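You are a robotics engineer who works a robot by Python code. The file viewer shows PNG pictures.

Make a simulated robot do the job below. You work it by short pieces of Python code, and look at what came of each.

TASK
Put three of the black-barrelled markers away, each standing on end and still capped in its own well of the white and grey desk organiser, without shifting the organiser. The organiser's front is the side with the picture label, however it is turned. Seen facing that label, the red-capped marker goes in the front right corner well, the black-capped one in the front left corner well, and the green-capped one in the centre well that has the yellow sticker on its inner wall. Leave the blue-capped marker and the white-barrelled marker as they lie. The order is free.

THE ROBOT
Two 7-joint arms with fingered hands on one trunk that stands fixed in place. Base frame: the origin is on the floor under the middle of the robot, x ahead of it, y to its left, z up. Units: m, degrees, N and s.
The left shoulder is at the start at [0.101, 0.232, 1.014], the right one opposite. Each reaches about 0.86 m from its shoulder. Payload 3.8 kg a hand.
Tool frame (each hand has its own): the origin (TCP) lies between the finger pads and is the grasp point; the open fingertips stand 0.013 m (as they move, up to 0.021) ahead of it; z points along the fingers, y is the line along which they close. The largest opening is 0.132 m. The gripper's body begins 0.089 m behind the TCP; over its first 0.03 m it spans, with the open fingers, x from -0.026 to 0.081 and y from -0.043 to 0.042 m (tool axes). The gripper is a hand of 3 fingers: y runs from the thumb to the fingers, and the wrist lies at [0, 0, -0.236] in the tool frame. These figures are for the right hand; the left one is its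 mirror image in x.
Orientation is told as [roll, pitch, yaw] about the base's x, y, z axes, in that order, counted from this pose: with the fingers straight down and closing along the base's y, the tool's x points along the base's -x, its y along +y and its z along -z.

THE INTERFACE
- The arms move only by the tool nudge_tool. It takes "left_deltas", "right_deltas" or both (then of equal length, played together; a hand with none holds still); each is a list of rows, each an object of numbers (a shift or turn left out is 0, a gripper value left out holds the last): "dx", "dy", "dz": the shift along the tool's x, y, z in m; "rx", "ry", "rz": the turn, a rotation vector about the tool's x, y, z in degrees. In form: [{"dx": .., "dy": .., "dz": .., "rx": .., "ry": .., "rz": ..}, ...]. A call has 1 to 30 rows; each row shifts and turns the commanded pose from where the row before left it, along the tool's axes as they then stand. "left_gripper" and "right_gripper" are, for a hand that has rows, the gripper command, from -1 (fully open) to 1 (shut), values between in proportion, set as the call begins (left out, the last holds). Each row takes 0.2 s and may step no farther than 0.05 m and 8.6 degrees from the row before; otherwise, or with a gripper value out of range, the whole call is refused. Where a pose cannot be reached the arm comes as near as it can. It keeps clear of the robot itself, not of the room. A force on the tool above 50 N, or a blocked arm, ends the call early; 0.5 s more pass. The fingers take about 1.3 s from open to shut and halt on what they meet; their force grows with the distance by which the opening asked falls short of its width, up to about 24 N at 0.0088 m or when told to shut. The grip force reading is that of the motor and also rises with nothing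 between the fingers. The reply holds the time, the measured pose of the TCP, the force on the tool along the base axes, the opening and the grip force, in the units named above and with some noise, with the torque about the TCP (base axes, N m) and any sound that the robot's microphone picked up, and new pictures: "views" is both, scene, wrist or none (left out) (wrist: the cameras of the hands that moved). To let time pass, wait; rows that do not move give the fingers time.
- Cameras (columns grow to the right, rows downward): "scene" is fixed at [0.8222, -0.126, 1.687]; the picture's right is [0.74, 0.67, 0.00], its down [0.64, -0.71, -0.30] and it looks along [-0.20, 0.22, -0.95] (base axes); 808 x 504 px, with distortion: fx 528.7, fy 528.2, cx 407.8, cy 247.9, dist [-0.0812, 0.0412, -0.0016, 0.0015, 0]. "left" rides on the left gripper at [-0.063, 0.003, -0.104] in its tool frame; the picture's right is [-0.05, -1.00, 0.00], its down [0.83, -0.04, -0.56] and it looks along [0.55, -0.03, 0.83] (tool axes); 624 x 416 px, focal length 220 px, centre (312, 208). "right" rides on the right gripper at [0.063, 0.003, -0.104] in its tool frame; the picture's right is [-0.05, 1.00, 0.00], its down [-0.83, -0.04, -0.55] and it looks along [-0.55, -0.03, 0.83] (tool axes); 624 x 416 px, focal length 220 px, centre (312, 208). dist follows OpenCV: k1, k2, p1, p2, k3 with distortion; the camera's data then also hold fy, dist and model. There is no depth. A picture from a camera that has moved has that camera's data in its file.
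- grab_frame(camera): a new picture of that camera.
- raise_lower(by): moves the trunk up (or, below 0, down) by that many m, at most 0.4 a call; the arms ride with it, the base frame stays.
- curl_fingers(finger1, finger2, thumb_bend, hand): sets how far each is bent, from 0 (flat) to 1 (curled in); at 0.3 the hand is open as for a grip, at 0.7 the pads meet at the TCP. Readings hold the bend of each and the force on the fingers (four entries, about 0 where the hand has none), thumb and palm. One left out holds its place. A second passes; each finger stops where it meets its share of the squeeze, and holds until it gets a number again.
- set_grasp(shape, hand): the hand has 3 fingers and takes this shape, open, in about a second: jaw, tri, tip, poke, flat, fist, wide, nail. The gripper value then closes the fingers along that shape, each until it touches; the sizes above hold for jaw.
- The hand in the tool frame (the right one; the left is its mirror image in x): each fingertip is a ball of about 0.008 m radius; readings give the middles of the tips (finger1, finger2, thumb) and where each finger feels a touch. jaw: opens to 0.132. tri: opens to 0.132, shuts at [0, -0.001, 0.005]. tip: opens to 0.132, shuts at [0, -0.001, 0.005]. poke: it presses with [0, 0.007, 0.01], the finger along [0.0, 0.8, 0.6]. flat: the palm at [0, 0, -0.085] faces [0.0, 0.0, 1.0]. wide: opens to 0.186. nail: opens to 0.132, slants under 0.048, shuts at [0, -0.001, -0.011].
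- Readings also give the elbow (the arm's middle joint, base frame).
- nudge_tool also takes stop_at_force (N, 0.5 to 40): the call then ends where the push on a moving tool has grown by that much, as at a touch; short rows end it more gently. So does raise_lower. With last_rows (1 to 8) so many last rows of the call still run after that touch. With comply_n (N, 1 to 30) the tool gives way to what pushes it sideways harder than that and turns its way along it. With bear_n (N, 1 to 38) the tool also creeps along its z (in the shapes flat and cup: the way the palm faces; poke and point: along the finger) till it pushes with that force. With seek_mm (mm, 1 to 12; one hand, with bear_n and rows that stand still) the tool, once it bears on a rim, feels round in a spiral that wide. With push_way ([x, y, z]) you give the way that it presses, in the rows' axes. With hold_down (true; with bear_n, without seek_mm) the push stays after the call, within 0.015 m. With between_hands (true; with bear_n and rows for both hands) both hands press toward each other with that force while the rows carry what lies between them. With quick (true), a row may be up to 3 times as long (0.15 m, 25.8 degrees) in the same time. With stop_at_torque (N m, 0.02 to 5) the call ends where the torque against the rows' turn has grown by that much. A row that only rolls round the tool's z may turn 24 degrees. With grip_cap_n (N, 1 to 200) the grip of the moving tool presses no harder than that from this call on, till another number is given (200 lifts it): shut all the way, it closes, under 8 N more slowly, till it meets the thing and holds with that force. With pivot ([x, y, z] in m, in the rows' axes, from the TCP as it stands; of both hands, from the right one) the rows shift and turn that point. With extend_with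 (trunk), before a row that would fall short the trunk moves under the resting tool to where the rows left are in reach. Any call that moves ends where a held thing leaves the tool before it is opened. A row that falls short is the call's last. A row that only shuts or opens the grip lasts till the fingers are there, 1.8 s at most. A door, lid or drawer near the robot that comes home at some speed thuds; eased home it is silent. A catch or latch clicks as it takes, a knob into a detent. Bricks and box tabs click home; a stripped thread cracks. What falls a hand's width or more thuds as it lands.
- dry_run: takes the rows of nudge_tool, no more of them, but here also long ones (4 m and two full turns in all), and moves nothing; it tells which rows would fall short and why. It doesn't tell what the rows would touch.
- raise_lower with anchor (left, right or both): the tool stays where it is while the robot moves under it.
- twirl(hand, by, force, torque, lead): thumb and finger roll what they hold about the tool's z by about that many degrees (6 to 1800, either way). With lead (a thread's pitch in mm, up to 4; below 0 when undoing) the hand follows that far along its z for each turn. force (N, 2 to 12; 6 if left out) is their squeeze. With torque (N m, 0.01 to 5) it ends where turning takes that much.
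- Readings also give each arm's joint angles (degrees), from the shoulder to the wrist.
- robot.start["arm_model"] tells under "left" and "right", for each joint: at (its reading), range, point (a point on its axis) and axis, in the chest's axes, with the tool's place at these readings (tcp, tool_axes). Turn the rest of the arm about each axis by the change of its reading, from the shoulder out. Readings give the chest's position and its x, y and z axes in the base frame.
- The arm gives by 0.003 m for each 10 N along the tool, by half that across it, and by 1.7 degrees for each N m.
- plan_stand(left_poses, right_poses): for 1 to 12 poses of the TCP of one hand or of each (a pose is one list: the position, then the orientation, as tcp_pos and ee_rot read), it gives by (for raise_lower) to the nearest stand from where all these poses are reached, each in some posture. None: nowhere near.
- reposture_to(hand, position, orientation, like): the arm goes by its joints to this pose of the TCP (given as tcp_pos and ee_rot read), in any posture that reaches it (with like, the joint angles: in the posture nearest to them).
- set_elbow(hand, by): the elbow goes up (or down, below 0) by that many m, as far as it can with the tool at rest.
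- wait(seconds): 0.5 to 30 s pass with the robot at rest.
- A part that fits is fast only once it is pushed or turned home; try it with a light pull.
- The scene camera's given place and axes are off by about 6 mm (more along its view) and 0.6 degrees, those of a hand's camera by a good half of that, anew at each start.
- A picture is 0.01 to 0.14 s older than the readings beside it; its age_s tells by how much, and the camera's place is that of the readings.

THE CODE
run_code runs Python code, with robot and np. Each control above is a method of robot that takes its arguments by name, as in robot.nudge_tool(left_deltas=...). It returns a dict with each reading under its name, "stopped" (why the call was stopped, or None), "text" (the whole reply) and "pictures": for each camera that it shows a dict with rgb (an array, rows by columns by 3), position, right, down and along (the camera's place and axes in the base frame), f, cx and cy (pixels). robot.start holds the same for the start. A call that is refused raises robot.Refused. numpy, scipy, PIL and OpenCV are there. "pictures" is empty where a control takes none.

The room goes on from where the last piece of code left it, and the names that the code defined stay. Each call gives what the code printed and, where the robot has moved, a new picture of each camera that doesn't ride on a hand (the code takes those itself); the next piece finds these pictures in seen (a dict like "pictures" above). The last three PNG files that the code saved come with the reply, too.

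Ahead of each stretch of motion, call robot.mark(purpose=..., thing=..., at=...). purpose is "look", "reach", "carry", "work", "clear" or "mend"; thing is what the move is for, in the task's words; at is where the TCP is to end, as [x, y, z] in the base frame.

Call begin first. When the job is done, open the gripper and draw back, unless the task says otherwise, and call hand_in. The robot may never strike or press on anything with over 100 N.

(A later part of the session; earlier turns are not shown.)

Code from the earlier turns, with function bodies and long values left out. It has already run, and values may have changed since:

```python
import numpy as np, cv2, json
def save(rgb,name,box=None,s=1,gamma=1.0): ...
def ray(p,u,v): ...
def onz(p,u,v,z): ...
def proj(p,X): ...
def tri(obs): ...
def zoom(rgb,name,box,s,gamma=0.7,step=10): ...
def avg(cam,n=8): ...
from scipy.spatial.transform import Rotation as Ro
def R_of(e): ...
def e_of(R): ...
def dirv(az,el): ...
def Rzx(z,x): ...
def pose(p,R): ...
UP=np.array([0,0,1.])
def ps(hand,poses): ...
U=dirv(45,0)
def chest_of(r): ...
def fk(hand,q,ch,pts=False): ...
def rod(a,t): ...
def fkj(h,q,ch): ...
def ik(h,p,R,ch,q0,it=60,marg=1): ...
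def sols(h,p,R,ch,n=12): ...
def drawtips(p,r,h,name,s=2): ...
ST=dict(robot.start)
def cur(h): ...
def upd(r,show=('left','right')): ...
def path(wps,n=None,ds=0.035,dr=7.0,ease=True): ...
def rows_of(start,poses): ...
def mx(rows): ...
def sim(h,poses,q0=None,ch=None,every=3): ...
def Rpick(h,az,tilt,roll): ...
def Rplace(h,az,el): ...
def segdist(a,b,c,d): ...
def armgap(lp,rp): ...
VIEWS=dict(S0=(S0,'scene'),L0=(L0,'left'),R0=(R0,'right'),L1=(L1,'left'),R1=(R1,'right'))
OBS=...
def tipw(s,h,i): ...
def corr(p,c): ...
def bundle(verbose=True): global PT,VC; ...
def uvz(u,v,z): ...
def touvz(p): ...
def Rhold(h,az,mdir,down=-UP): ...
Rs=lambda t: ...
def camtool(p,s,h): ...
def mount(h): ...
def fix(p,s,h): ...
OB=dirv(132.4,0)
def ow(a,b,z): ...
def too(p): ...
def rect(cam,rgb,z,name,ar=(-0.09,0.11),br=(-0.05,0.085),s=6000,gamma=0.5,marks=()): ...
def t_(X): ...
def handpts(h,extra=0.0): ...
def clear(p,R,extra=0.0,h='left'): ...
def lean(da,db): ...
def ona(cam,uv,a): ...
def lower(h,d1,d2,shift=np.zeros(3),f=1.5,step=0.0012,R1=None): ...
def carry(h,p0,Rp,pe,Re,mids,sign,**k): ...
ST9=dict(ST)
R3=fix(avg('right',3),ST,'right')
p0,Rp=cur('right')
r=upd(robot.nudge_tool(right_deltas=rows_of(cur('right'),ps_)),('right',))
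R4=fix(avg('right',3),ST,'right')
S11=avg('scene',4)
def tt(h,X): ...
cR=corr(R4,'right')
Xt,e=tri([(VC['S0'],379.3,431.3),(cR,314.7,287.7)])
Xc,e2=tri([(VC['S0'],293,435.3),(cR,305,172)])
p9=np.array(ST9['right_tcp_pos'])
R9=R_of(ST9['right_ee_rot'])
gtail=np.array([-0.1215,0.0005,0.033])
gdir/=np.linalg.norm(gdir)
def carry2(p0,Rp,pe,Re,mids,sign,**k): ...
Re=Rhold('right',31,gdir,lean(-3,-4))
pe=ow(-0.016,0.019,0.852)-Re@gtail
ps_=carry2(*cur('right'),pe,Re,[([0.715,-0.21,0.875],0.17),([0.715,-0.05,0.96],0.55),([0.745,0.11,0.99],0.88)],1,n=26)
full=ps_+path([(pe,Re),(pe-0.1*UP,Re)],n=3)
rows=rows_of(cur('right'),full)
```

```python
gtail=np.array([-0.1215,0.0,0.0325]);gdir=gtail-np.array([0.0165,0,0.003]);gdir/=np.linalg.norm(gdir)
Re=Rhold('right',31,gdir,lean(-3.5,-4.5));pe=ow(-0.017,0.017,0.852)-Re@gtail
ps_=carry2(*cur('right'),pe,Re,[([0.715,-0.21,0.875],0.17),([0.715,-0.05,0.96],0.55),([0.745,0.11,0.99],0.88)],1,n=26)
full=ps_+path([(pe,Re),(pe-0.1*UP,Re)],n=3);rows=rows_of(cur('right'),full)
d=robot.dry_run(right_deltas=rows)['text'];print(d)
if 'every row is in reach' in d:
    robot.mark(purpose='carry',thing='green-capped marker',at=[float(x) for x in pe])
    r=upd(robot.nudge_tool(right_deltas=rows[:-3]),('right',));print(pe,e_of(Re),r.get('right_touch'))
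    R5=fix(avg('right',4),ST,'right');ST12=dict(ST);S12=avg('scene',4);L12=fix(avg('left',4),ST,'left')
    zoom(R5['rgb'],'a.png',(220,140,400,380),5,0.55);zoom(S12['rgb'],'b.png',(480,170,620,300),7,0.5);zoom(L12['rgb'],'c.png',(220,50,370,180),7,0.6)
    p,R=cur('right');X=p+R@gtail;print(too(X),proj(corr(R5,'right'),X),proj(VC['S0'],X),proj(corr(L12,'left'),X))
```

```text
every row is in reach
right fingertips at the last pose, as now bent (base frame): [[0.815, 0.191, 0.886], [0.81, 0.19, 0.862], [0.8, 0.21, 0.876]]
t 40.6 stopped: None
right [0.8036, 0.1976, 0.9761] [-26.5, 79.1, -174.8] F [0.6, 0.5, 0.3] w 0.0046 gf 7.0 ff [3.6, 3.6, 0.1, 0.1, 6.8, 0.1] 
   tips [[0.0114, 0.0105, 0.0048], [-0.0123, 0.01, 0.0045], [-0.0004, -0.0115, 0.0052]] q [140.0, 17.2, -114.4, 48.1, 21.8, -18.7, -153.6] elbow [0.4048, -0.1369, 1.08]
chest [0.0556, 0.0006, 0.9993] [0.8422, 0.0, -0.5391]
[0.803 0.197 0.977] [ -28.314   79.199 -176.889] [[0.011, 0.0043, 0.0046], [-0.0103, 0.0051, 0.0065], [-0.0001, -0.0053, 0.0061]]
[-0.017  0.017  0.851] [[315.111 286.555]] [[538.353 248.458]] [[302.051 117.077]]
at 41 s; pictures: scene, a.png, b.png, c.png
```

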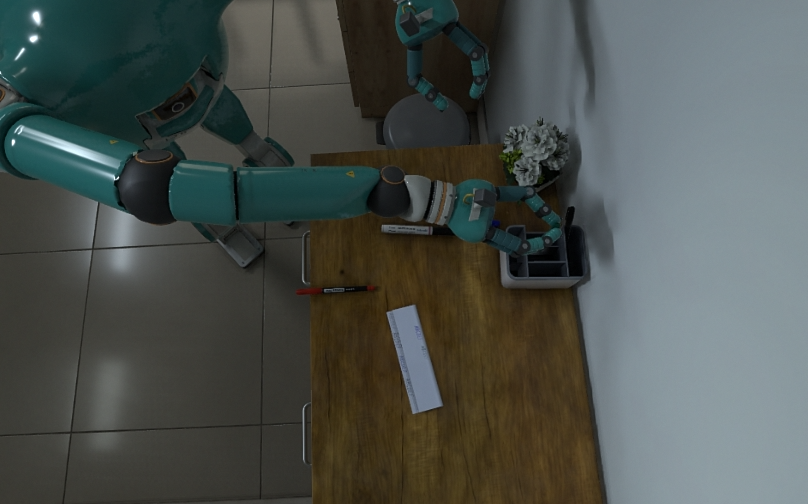

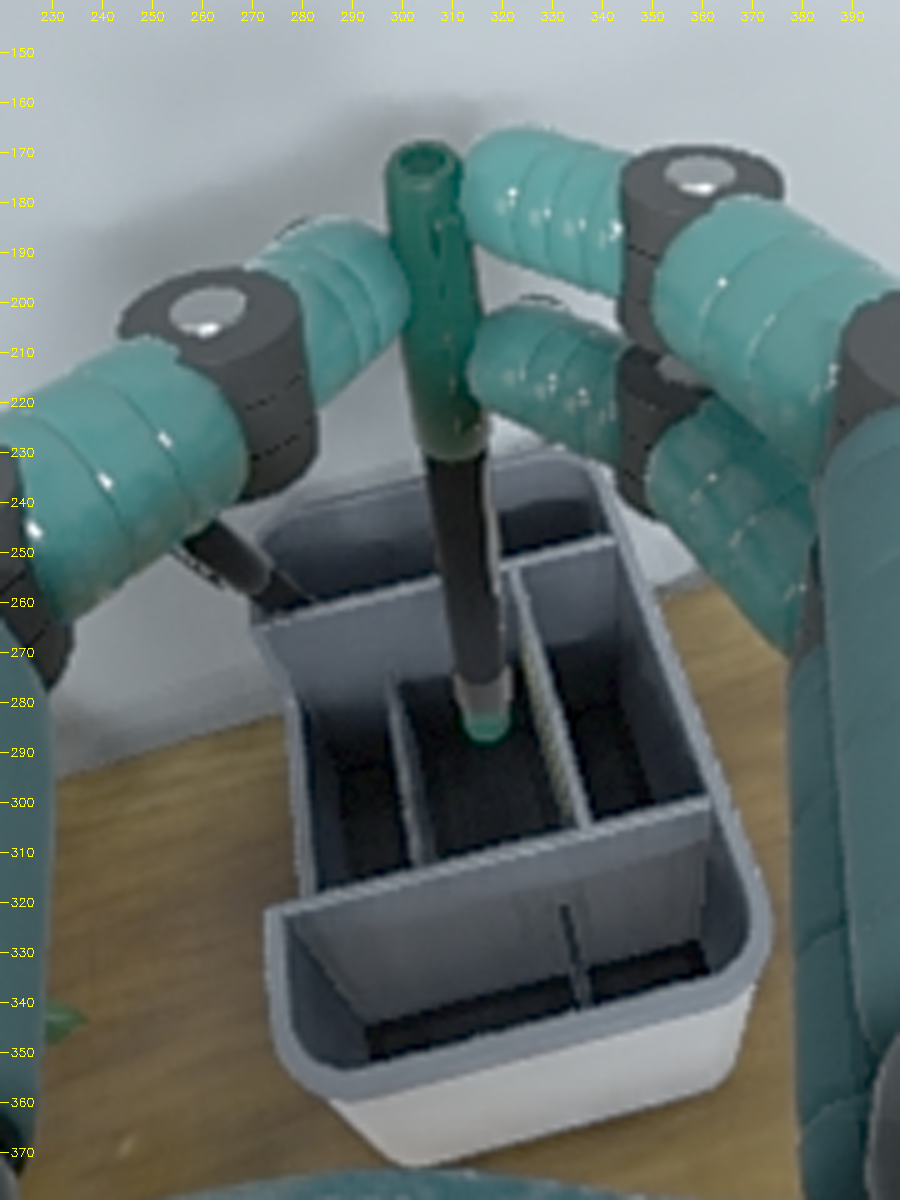

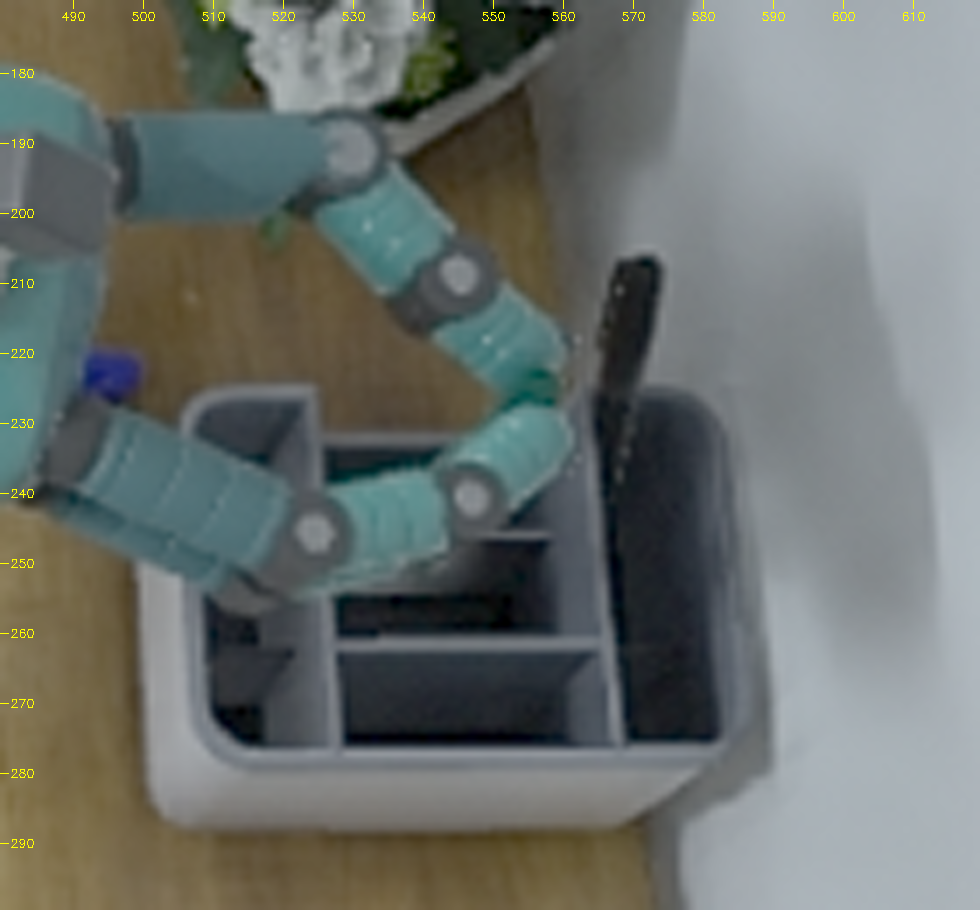

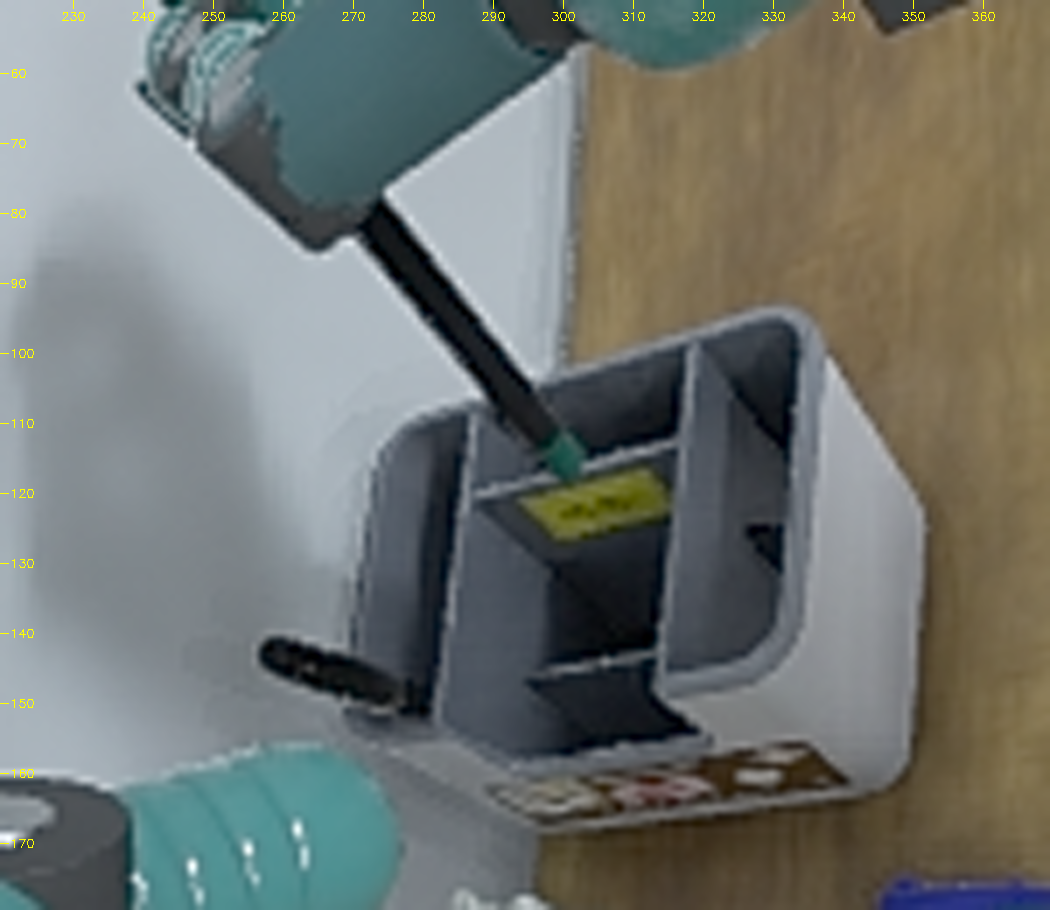

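```python
VIEWS['R5']=(R5,'right');VIEWS['L12']=(L12,'left')
OBS['oB']['R5']=(271.5,265);OBS['oA']['R5']=(274,322.5);OBS['oC']['R5']=(336.5,306);OBS['oD']['R5']=(322,253.5);OBS['oE']['R5']=(343,247.5);OBS['oF']['R5']=(362,300);OBS['olow']['R5']=(332.5,320.5);OBS['omid']['R5']=(297.5,275.5)
OBS['oC']['L12']=(317,112.7);OBS['oD']['L12']=(285.5,120.3);OBS['oF']['L12']=(318.7,98);OBS['oE']['L12']=(287,108);OBS['oA']['L12']=(313.5,148.5);OBS['oB']['L12']=(281.5,153.5);OBS['olow']['L12']=(326,125)
OBS['g5tail']=dict(R5=(317,286),L12=(301.7,116.7))
bundle(False)
for n in ('oA','oB','oC','oD','oE','oF','olow','omid','g5tail'): print(n,np.array2string(too(PT[n]),precision=4),{v:round(float(np.linalg.norm(proj(VC[v],PT[n])[0]-uv)),1) for v,uv in OBS[n].items()})
print(np.array2string(tt('right',PT['g5tail']),precision=4))
zoom(R5['rgb'],'a.png',(270,155,360,300),9,0.6)
```

```text
oA [-0.0327  0.0649  0.8305] {'S0': 0.2, 'R0': 1.2, 'R5': 0.3, 'L12': 0.3}
oB [0.0342 0.0634 0.8317] {'S0': 0.1, 'R0': 0.3, 'L1': 0.3, 'L4': 0.4, 'L5': 0.4, 'R5': 0.5, 'L12': 0.7}
oC [-0.0329 -0.0001  0.8313] {'S0': 0.3, 'R0': 0.2, 'L1': 1.4, 'L4': 0.6, 'R5': 0.2, 'L12': 0.3}
oD [ 0.0333 -0.0005  0.8314] {'S0': 0.1, 'R0': 0.4, 'L1': 0.6, 'L5': 0.1, 'R5': 0.3, 'L12': 0.8}
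oE [ 0.0332 -0.0277  0.8325] {'S0': 0.4, 'L4': 0.2, 'L5': 0.3, 'R5': 0.1, 'L12': 0.5}
oF [-0.034  -0.027   0.8316] {'S0': 0.2, 'L4': 0.3, 'R5': 0.2, 'L12': 0.6}
olow [-0.0357  0.0068  0.8012] {'S0': 0.2, 'L4': 0.4, 'R5': 0.6, 'L12': 0.2}
omid [0.0319 0.0364 0.7983] {'S0': 0.3, 'L4': 1.0, 'L5': 0.6, 'R5': 0.2}
g5tail [-0.0165  0.0146  0.8502] {'R5': 0.1, 'L12': 0.2}
[-0.1222  0.0018  0.0339]
at 41 s; pictures: a.png
```

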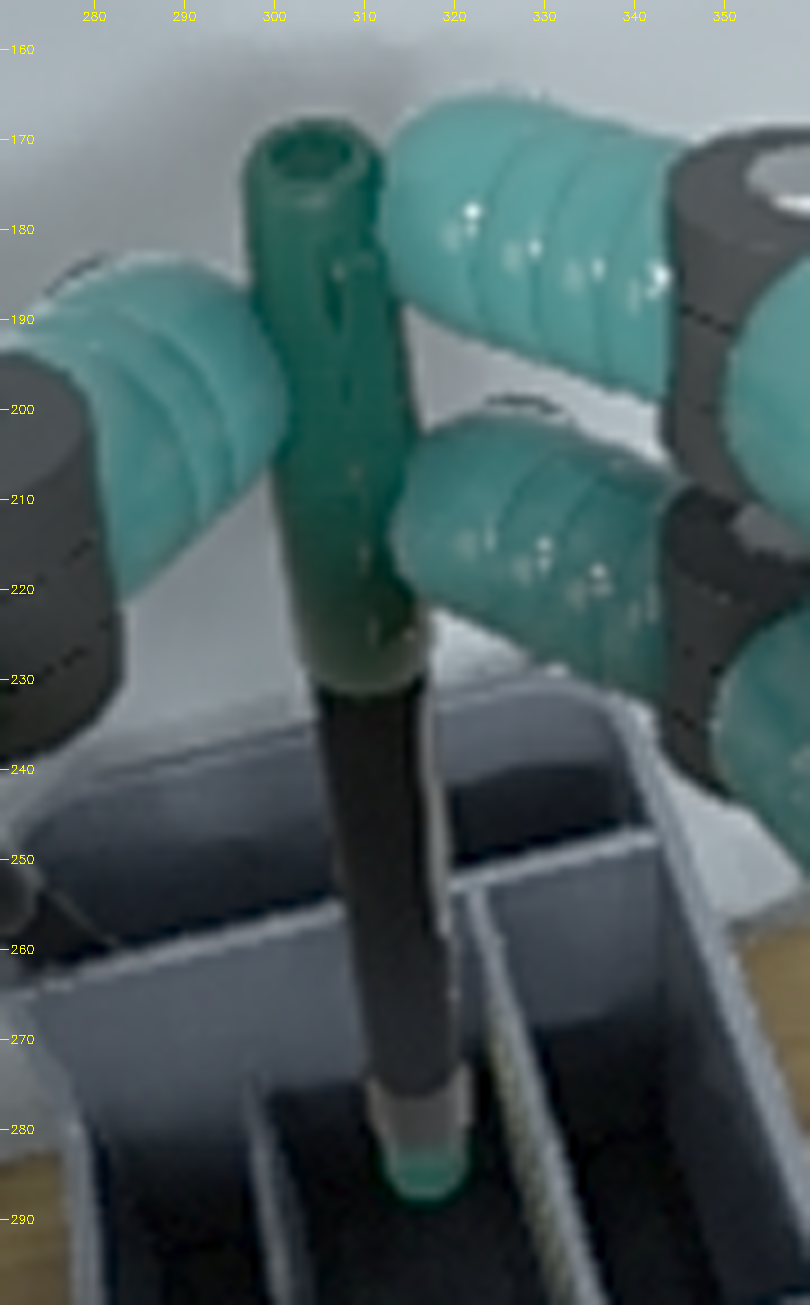

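```python
p,R=cur('right');gtail=tt('right',PT['g5tail'])
robot.mark(purpose='carry',thing='green-capped marker',at=[float(x) for x in p-0.096*UP+0.003*OB])
r=upd(lower('right',0.090,0.013,shift=0.003*OB),('right',));print(r.get('right_touch'))
R6=fix(avg('right',3),ST,'right');L13=fix(avg('left',3),ST,'left')
zoom(R6['rgb'],'a.png',(200,130,430,400),5,0.55);zoom(L13['rgb'],'c.png',(220,50,370,180),7,0.6)
p,R=cur('right');print(too(p+R@gtail),too(p),clear(p,R,0.012))
```

```text
t 46.5 stopped: stopped in row 17 (right hand): the force on the tool changed by as much as was asked; the commanded pose now lies on the row's line, as far along as the tool got
right [0.8007, 0.1998, 0.8784] [-27.4, 79.1, -175.7] F [0.4, 0.2, 1.4] w 0.0046 gf 6.7 ff [3.5, 3.2, 0.0, 0.0, 6.5, 0.1] 
   tips [[0.0114, 0.0105, 0.0048], [-0.0123, 0.01, 0.0045], [-0.0004, -0.0115, 0.0052]] q [127.5, 14.6, -107.0, 45.9, 1.6, -22.9, -145.8] elbow [0.4117, -0.1381, 1.0074]
chest [0.0556, 0.0006, 0.9993] [0.8422, 0.0, -0.5391]
[[0.0114, 0.003, 0.0051], [-0.0111, 0.0049, 0.0061], [0.0002, -0.0052, 0.0058]]
[-0.017  0.019  0.753] [-0.031  0.012  0.878] {'blossom': np.float64(0.039), 'wall': np.float64(0.085), 'rim': np.float64(0.02)}
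at 46 s; pictures: scene, a.png, c.png
```

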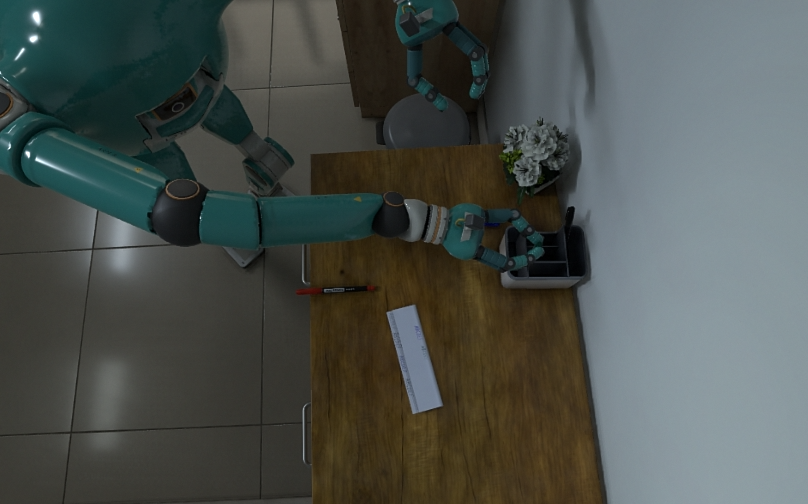

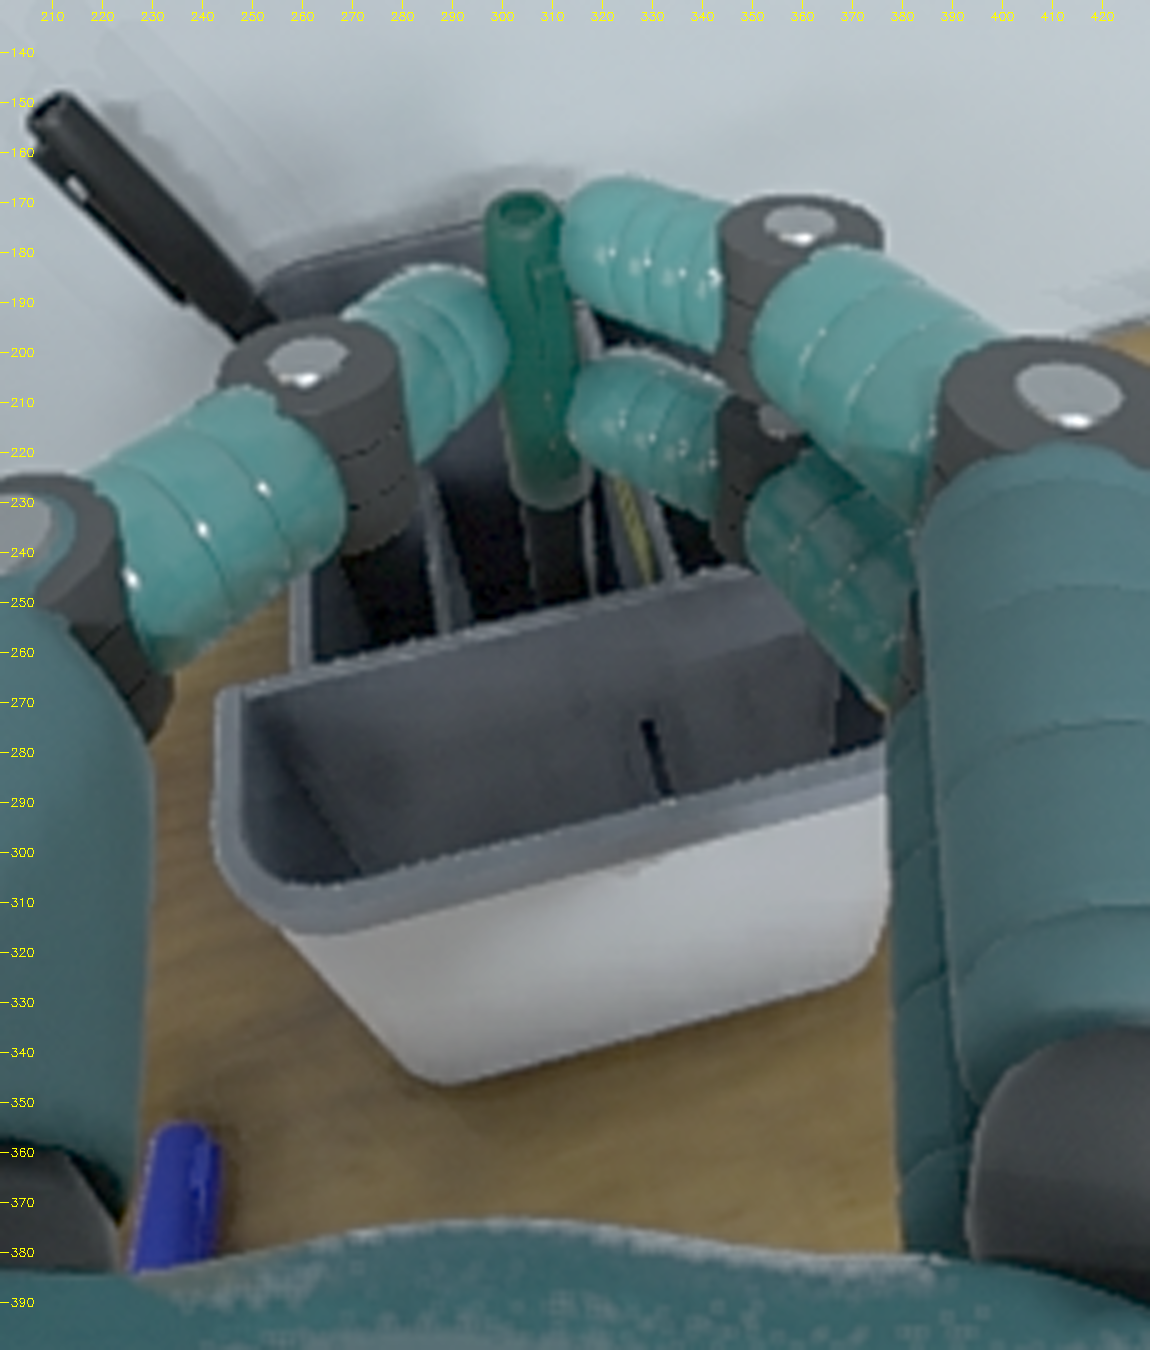

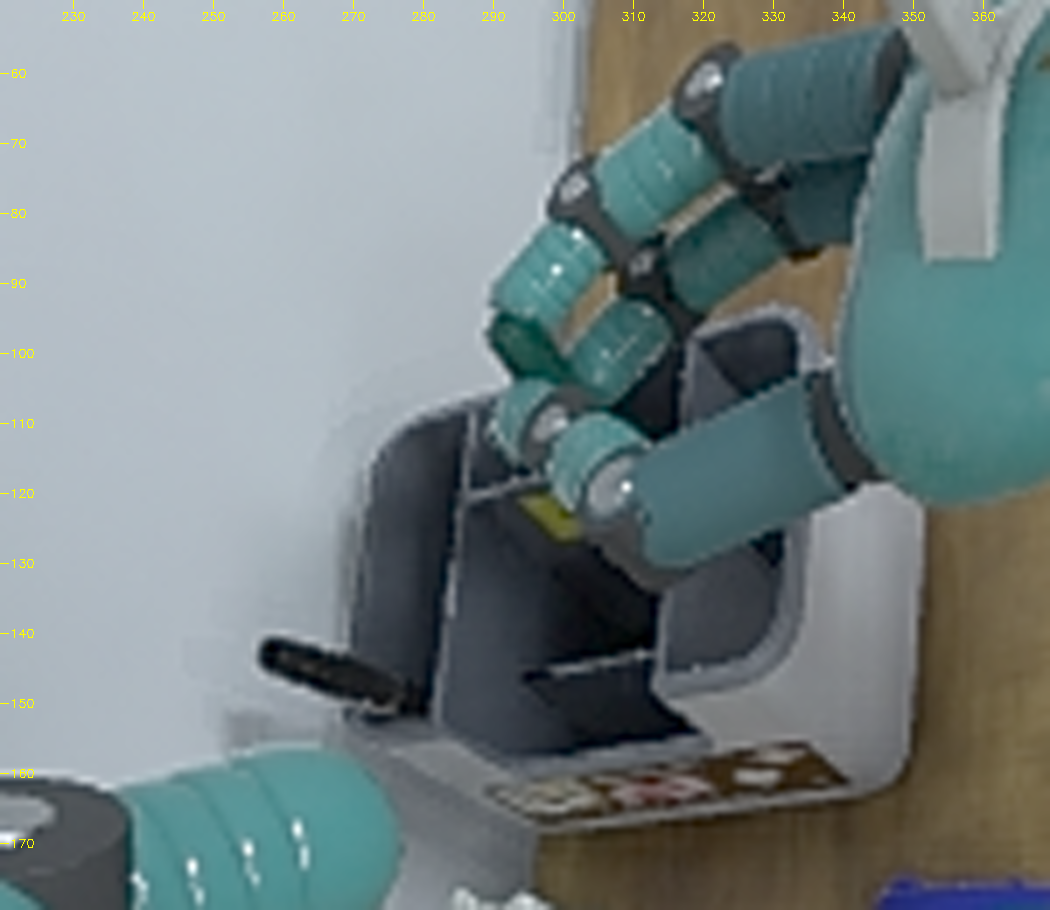

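```python
p,R=cur('right')
robot.mark(purpose='clear',thing='green-capped marker',at=[float(x) for x in p-0.06*R[:,2]])
r=upd(robot.nudge_tool(right_deltas=[dict()],right_gripper=0.15),('right',))
R7=fix(avg('right',3),ST,'right');L14=fix(avg('left',3),ST,'left')
zoom(R7['rgb'],'a.png',(200,130,430,400),5,0.55);zoom(L14['rgb'],'c.png',(220,50,370,180),7,0.6)
```

```text
t 47.9 stopped: None
right [0.8007, 0.2003, 0.8785] [-27.4, 79.1, -175.6] F [-0.2, -0.5, 0.3] w 0.0558 gf 0.1 ff [0.0, 0.0, 0.0, 0.1, 0.0, 0.0] 
   tips [[0.0118, 0.0363, 0.0046], [-0.012, 0.0364, 0.0052], [0.0, -0.0374, 0.0039]] q [127.4, 14.4, -107.1, 45.3, 1.7, -22.6, -145.9] elbow [0.4091, -0.1365, 1.007]
chest [0.0557, 0.0006, 0.9993] [0.8422, 0.0, -0.5392]
at 48 s; pictures: scene, a.png, c.png
```

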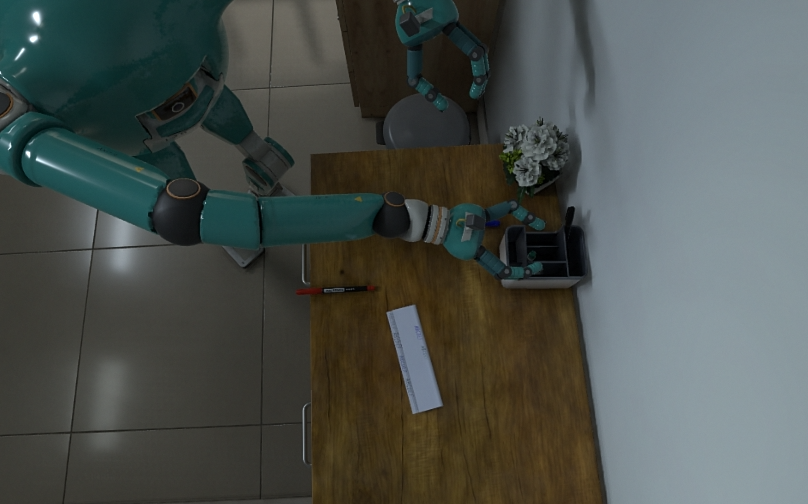

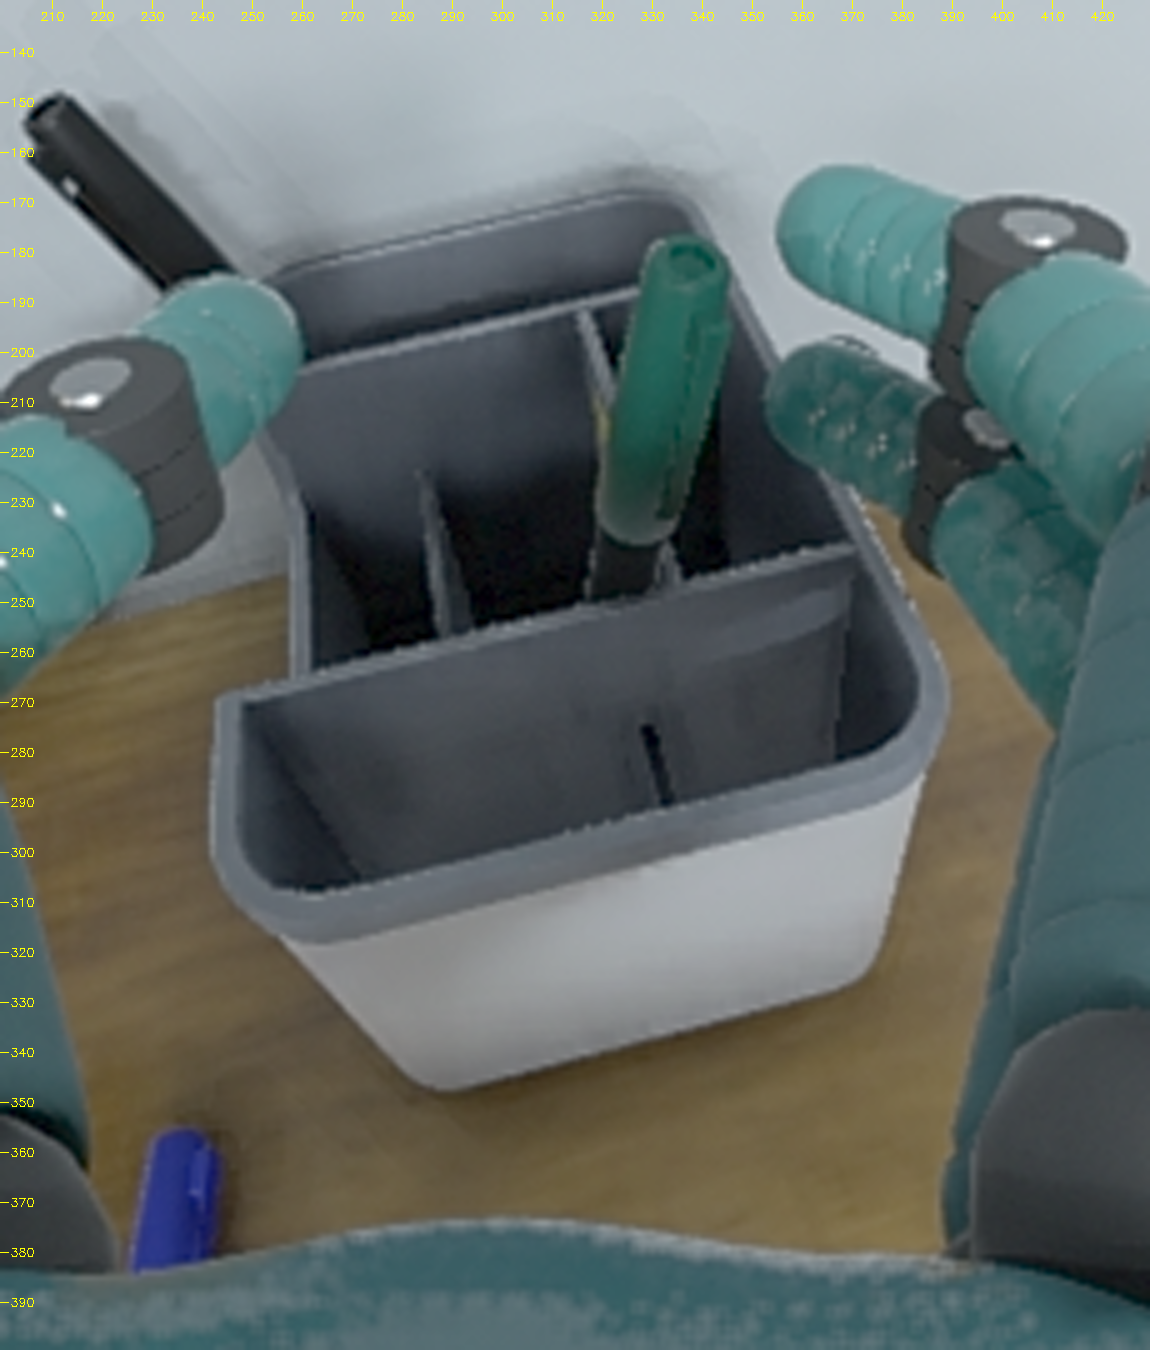

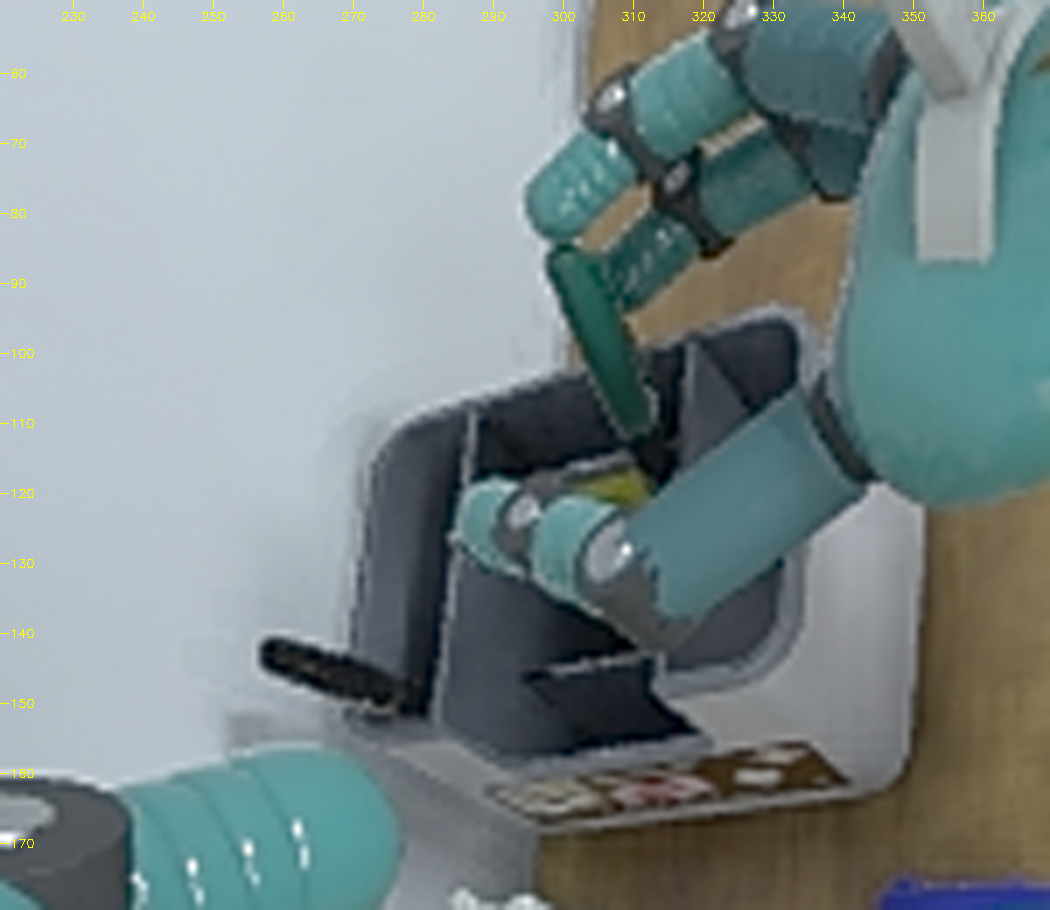

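```python
Rr=Rpick('right',45,10,-8)
gr=uvz(0.3150,-0.4486,0.756)-0.0052*Rr[:,2]
prer=gr+0.045*UP-0.003*U
p0,Rp=cur('right')
w1=p0+Rp@np.array([0.004,0.005,-0.02]);w2=p0+Rp@np.array([0.012,0.006,-0.055])
a=path([(p0,Rp),(w1,Rp)],n=2)+path([(w1,Rp),(w2,Rp)],n=2)
b=carry2(w2,Rp,prer,Rr,[([0.685,0.125,0.915],0.14),([0.60,0.02,0.905],0.5),([0.55,-0.065,0.86],0.85)],-1,n=25)
ps_=a+b;rows=rows_of(cur('right'),ps_);print(mx(rows));q=sim('right',ps_,every=4)
print(min(armgap([cur('left')]*len(ps_),ps_)),[clear(p,R,0.022) for p,R in ps_[:4]])
print(robot.dry_run(right_deltas=rows)['text'])
rdir=Rr.T@U;rtail=Rr.T@(uvz(0.441,-0.4486,0.756)-gr)
Re=Rhold('right',33,rdir,lean(2,6));pe=ow(-0.048,0.039,0.852)-Re@rtail
c=carry2(gr+0.03*UP,Rr,pe,Re,[([0.56,-0.06,0.87],0.17),([0.62,0.04,0.95],0.55),([0.70,0.15,0.985],0.88)],1,n=14)
full=ps_[3::3]+[ps_[-1],(gr,Rr),(gr+0.03*UP,Rr)]+c+[(pe-0.05*UP,Re),(pe-0.1*UP,Re)]
sim('right',[(gr,Rr)]+c+full[-2:],q0=q,every=4)
print(len(full),robot.dry_run(right_deltas=rows_of(cur('right'),full))['text'])
```

```text
(29, np.float64(0.027), np.float64(7.4))
0 [0.794 0.193 0.882] err 0.0 [ 128.   17. -107.   51.    2.  -25. -146.] elbow [ 0.416 -0.15   1.016] wrist [0.597 0.069 0.922]
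4 [0.75  0.161 0.902] err 0.0 [ 133.   28. -107.   75.    5.  -39. -146.] elbow [ 0.421 -0.201  1.058] wrist [0.549 0.043 0.943]
8 [0.672 0.113 0.915] err 0.0 [ 137.   33. -100.   97.   26.  -68. -137.] elbow [ 0.416 -0.224  1.091] wrist [0.455 0.054 0.986]
12 [0.628 0.062 0.911] err 0.0 [ 136.   36.  -91.  103.   43.  -85. -122.] elbow [ 0.415 -0.237  1.093] wrist [0.424 0.055 1.029]
16 [0.596 0.014 0.904] err 0.0 [ 133.   40.  -81.  104.   60.  -94. -107.] elbow [ 0.415 -0.262  1.086] wrist [0.432 0.037 1.073]
20 [ 0.569 -0.028  0.887] err 0.0 [128.  46. -72. 103.  75. -97. -92.] elbow [ 0.413 -0.301  1.068] wrist [ 0.463 -0.007  1.097]
24 [ 0.549 -0.068  0.857] err 0.0 [119.  54. -65. 102.  87. -94. -78.] elbow [ 0.401 -0.355  1.038] wrist [ 0.503 -0.078  1.089]
28 [ 0.538 -0.098  0.806] err 0.0 [108.  61. -62. 101.  95. -85. -70.] elbow [ 0.379 -0.404  0.999] wrist [ 0.532 -0.15   1.037]
0.179 [{'blossom': np.float64(0.034), 'wall': np.float64(0.093), 'rim': np.float64(0.023)}, {'blossom': np.float64(0.04), 'wall': np.float64(0.102), 'rim': np.float64(0.026)}, {'blossom': np.float64(0.05), 'wall': np.float64(0.119), 'rim': np.float64(0.035)}, {'blossom': np.float64(0.062), 'wall': np.float64(0.135), 'rim': np.float64(0.06)}]
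every row is in reach
right fingertips at the last pose, as now bent (base frame): [[0.503, -0.078, 0.804], [0.52, -0.062, 0.808], [0.562, -0.122, 0.797]]
0 [ 0.54  -0.096  0.761] err 0.0 [104.  60. -64. 101.  91. -81. -70.] elbow [ 0.378 -0.403  0.977] wrist [ 0.534 -0.148  0.992]
4 [ 0.572 -0.039  0.895] err 0.0 [ 128.   46.  -70.   97.   80. -100.  -93.] elbow [ 0.413 -0.301  1.069] wrist [ 0.488 -0.015  1.114]
8 [0.626 0.049 0.954] err 0.0 [ 139.   35.  -84.   97.   54.  -92. -129.] elbow [ 0.409 -0.228  1.113] wrist [0.435 0.069 1.092]
12 [0.709 0.161 0.985] err 0.0001 [ 141.   30.  -98.   84.   28.  -54. -164.] elbow [ 0.408 -0.201  1.111] wrist [0.496 0.076 1.041]
16 [0.76  0.218 0.878] err 0.0001 [ 130.   17. -105.   58.    7.  -32. -163.] elbow [ 0.414 -0.143  1.023] wrist [0.563 0.096 0.923]
28 every row is in reach
right fingertips at the last pose, as now bent (base frame): [[0.785, 0.193, 0.893], [0.783, 0.189, 0.87], [0.744, 0.252, 0.874]]
at 48 s; pictures: scene
```

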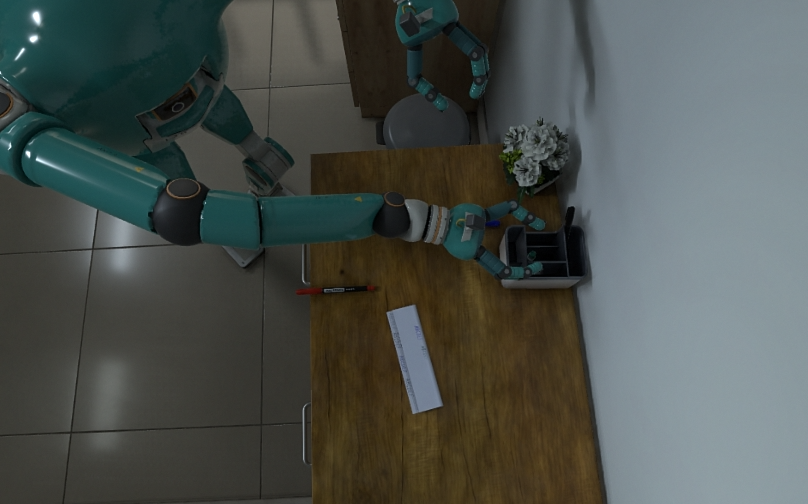

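```python
robot.mark(purpose='clear',thing='green-capped marker',at=[float(x) for x in w2])
r=robot.nudge_tool(right_deltas=rows[:4]);assert r['stopped'] is None,r['text']
robot.mark(purpose='reach',thing='red-capped marker',at=[float(x) for x in prer])
r=upd(robot.nudge_tool(right_deltas=rows[4:],right_gripper=0.55),('right',))
R8=fix(avg('right',4),ST,'right');ST15=dict(ST);S15=avg('scene',3)
print(prer,e_of(Rr),proj(corr(R8,'right'),np.array([PT['rcap'],PT['rtail']])))
zoom(R8['rgb'],'a.png',(230,100,400,310),6,0.7);zoom(S15['rgb'],'b.png',(485,180,615,300),8,0.5)
```

```text
t 54.6 stopped: None
right [0.5366, -0.0974, 0.8052] [8.5, -10.0, 43.3] F [0.7, -0.3, -0.1] w 0.0293 gf 0.0 ff [0.0, 0.0, 0.0, 0.0, 0.1, 0.0] 
   tips [[0.0116, 0.0224, 0.0052], [-0.0117, 0.0234, 0.0048], [0.0004, -0.0238, 0.0043]] q [108.1, 61.2, -61.3, 101.5, 94.7, -85.2, -69.1] elbow [0.3782, -0.4049, 0.9981]
chest [0.0563, -0.0008, 0.9983] [0.841, 0.0, -0.5411]
[ 0.538 -0.098  0.806] [ 8.122 -9.902 43.594] [[296.554 144.271]
 [308.43  256.798]]
at 55 s; pictures: scene, a.png, b.png
```

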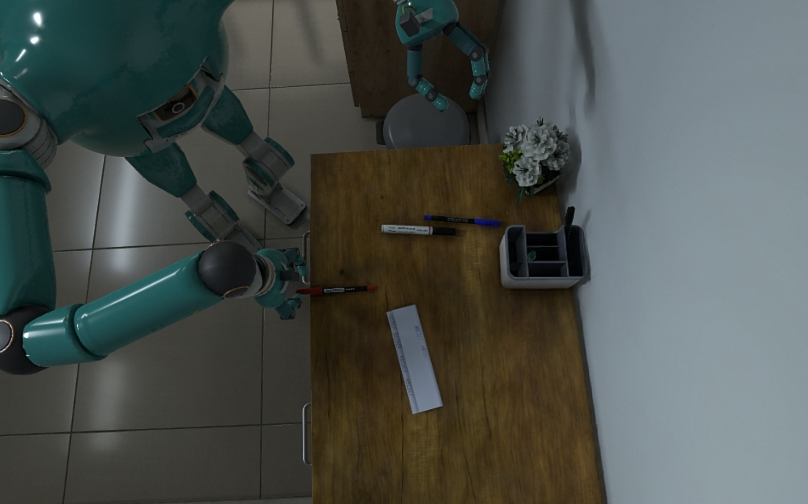

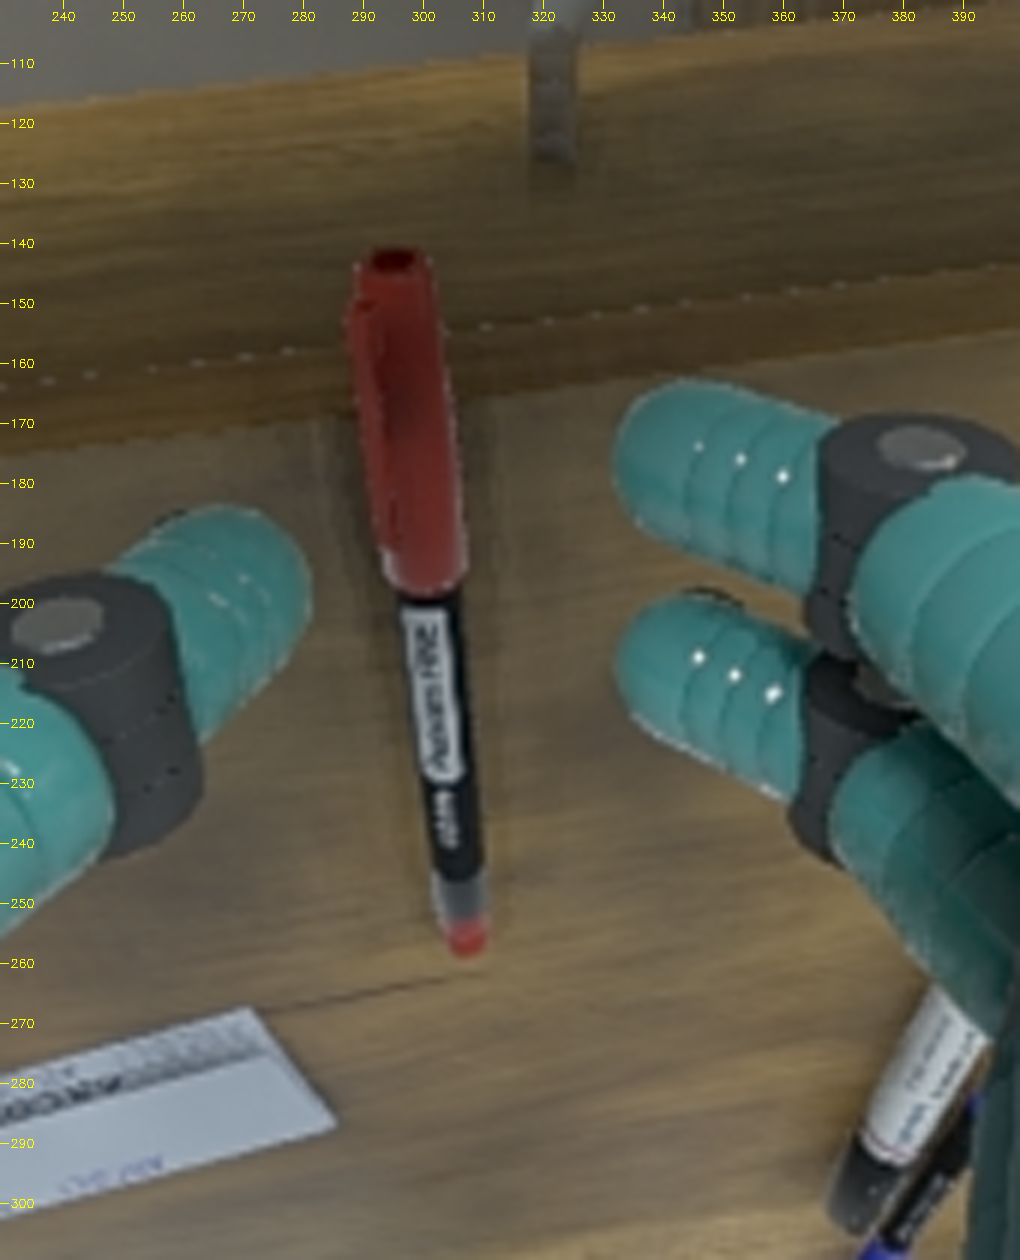

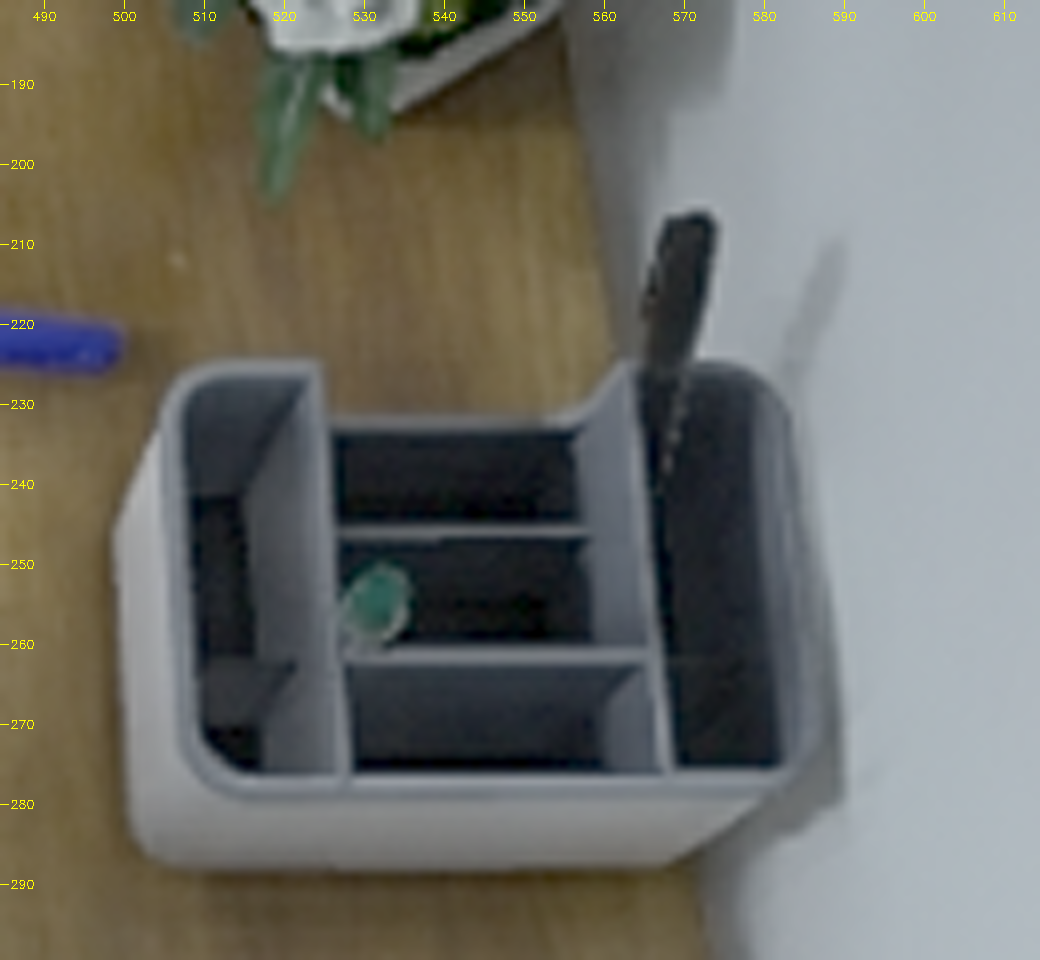

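```python
gr=uvz(0.3146,-0.4497,0.756)-0.0055*Rr[:,2]
g1=gr+0.005*UP-0.001*U
ps_=path([cur('right'),(gr+0.025*UP-0.002*U,Rr),(g1,Rr)],n=4)+path([(g1,Rr),(gr,Rr)],n=3)
robot.mark(purpose='reach',thing='red-capped marker',at=[float(x) for x in gr])
r=upd(robot.nudge_tool(right_deltas=rows_of(cur('right'),ps_),stop_at_force=2.5),('right',))
R9p=fix(avg('right',3),ST,'right');ST16=dict(ST)
print(touvz(gr),touvz(cur('right')[0]),[touvz(tipw(ST,'right',i)) for i in range(3)])
zoom(R9p['rgb'],'b.png',(230,100,400,310),6,0.7)
```

```text
t 57.1 stopped: None
right [0.5401, -0.0979, 0.7617] [8.0, -9.9, 43.9] F [0.3, -0.8, 0.3] w 0.0293 gf 0.0 ff [0.0, 0.0, 0.0, 0.1, 0.0, 0.1] 
   tips [[0.0116, 0.0224, 0.0052], [-0.0117, 0.0234, 0.0048], [0.0004, -0.0238, 0.0043]] q [104.1, 59.8, -62.9, 101.1, 90.4, -81.9, -70.3] elbow [0.3786, -0.4033, 0.9719]
chest [0.0564, -0.0008, 0.9983] [0.8409, 0.0, -0.5412]
[ 0.314 -0.45   0.761] [ 0.313 -0.451  0.762] [array([ 0.302, -0.428,  0.758]), array([ 0.325, -0.428,  0.762]), array([ 0.313, -0.474,  0.754])]
at 57 s; pictures: scene, b.png
```

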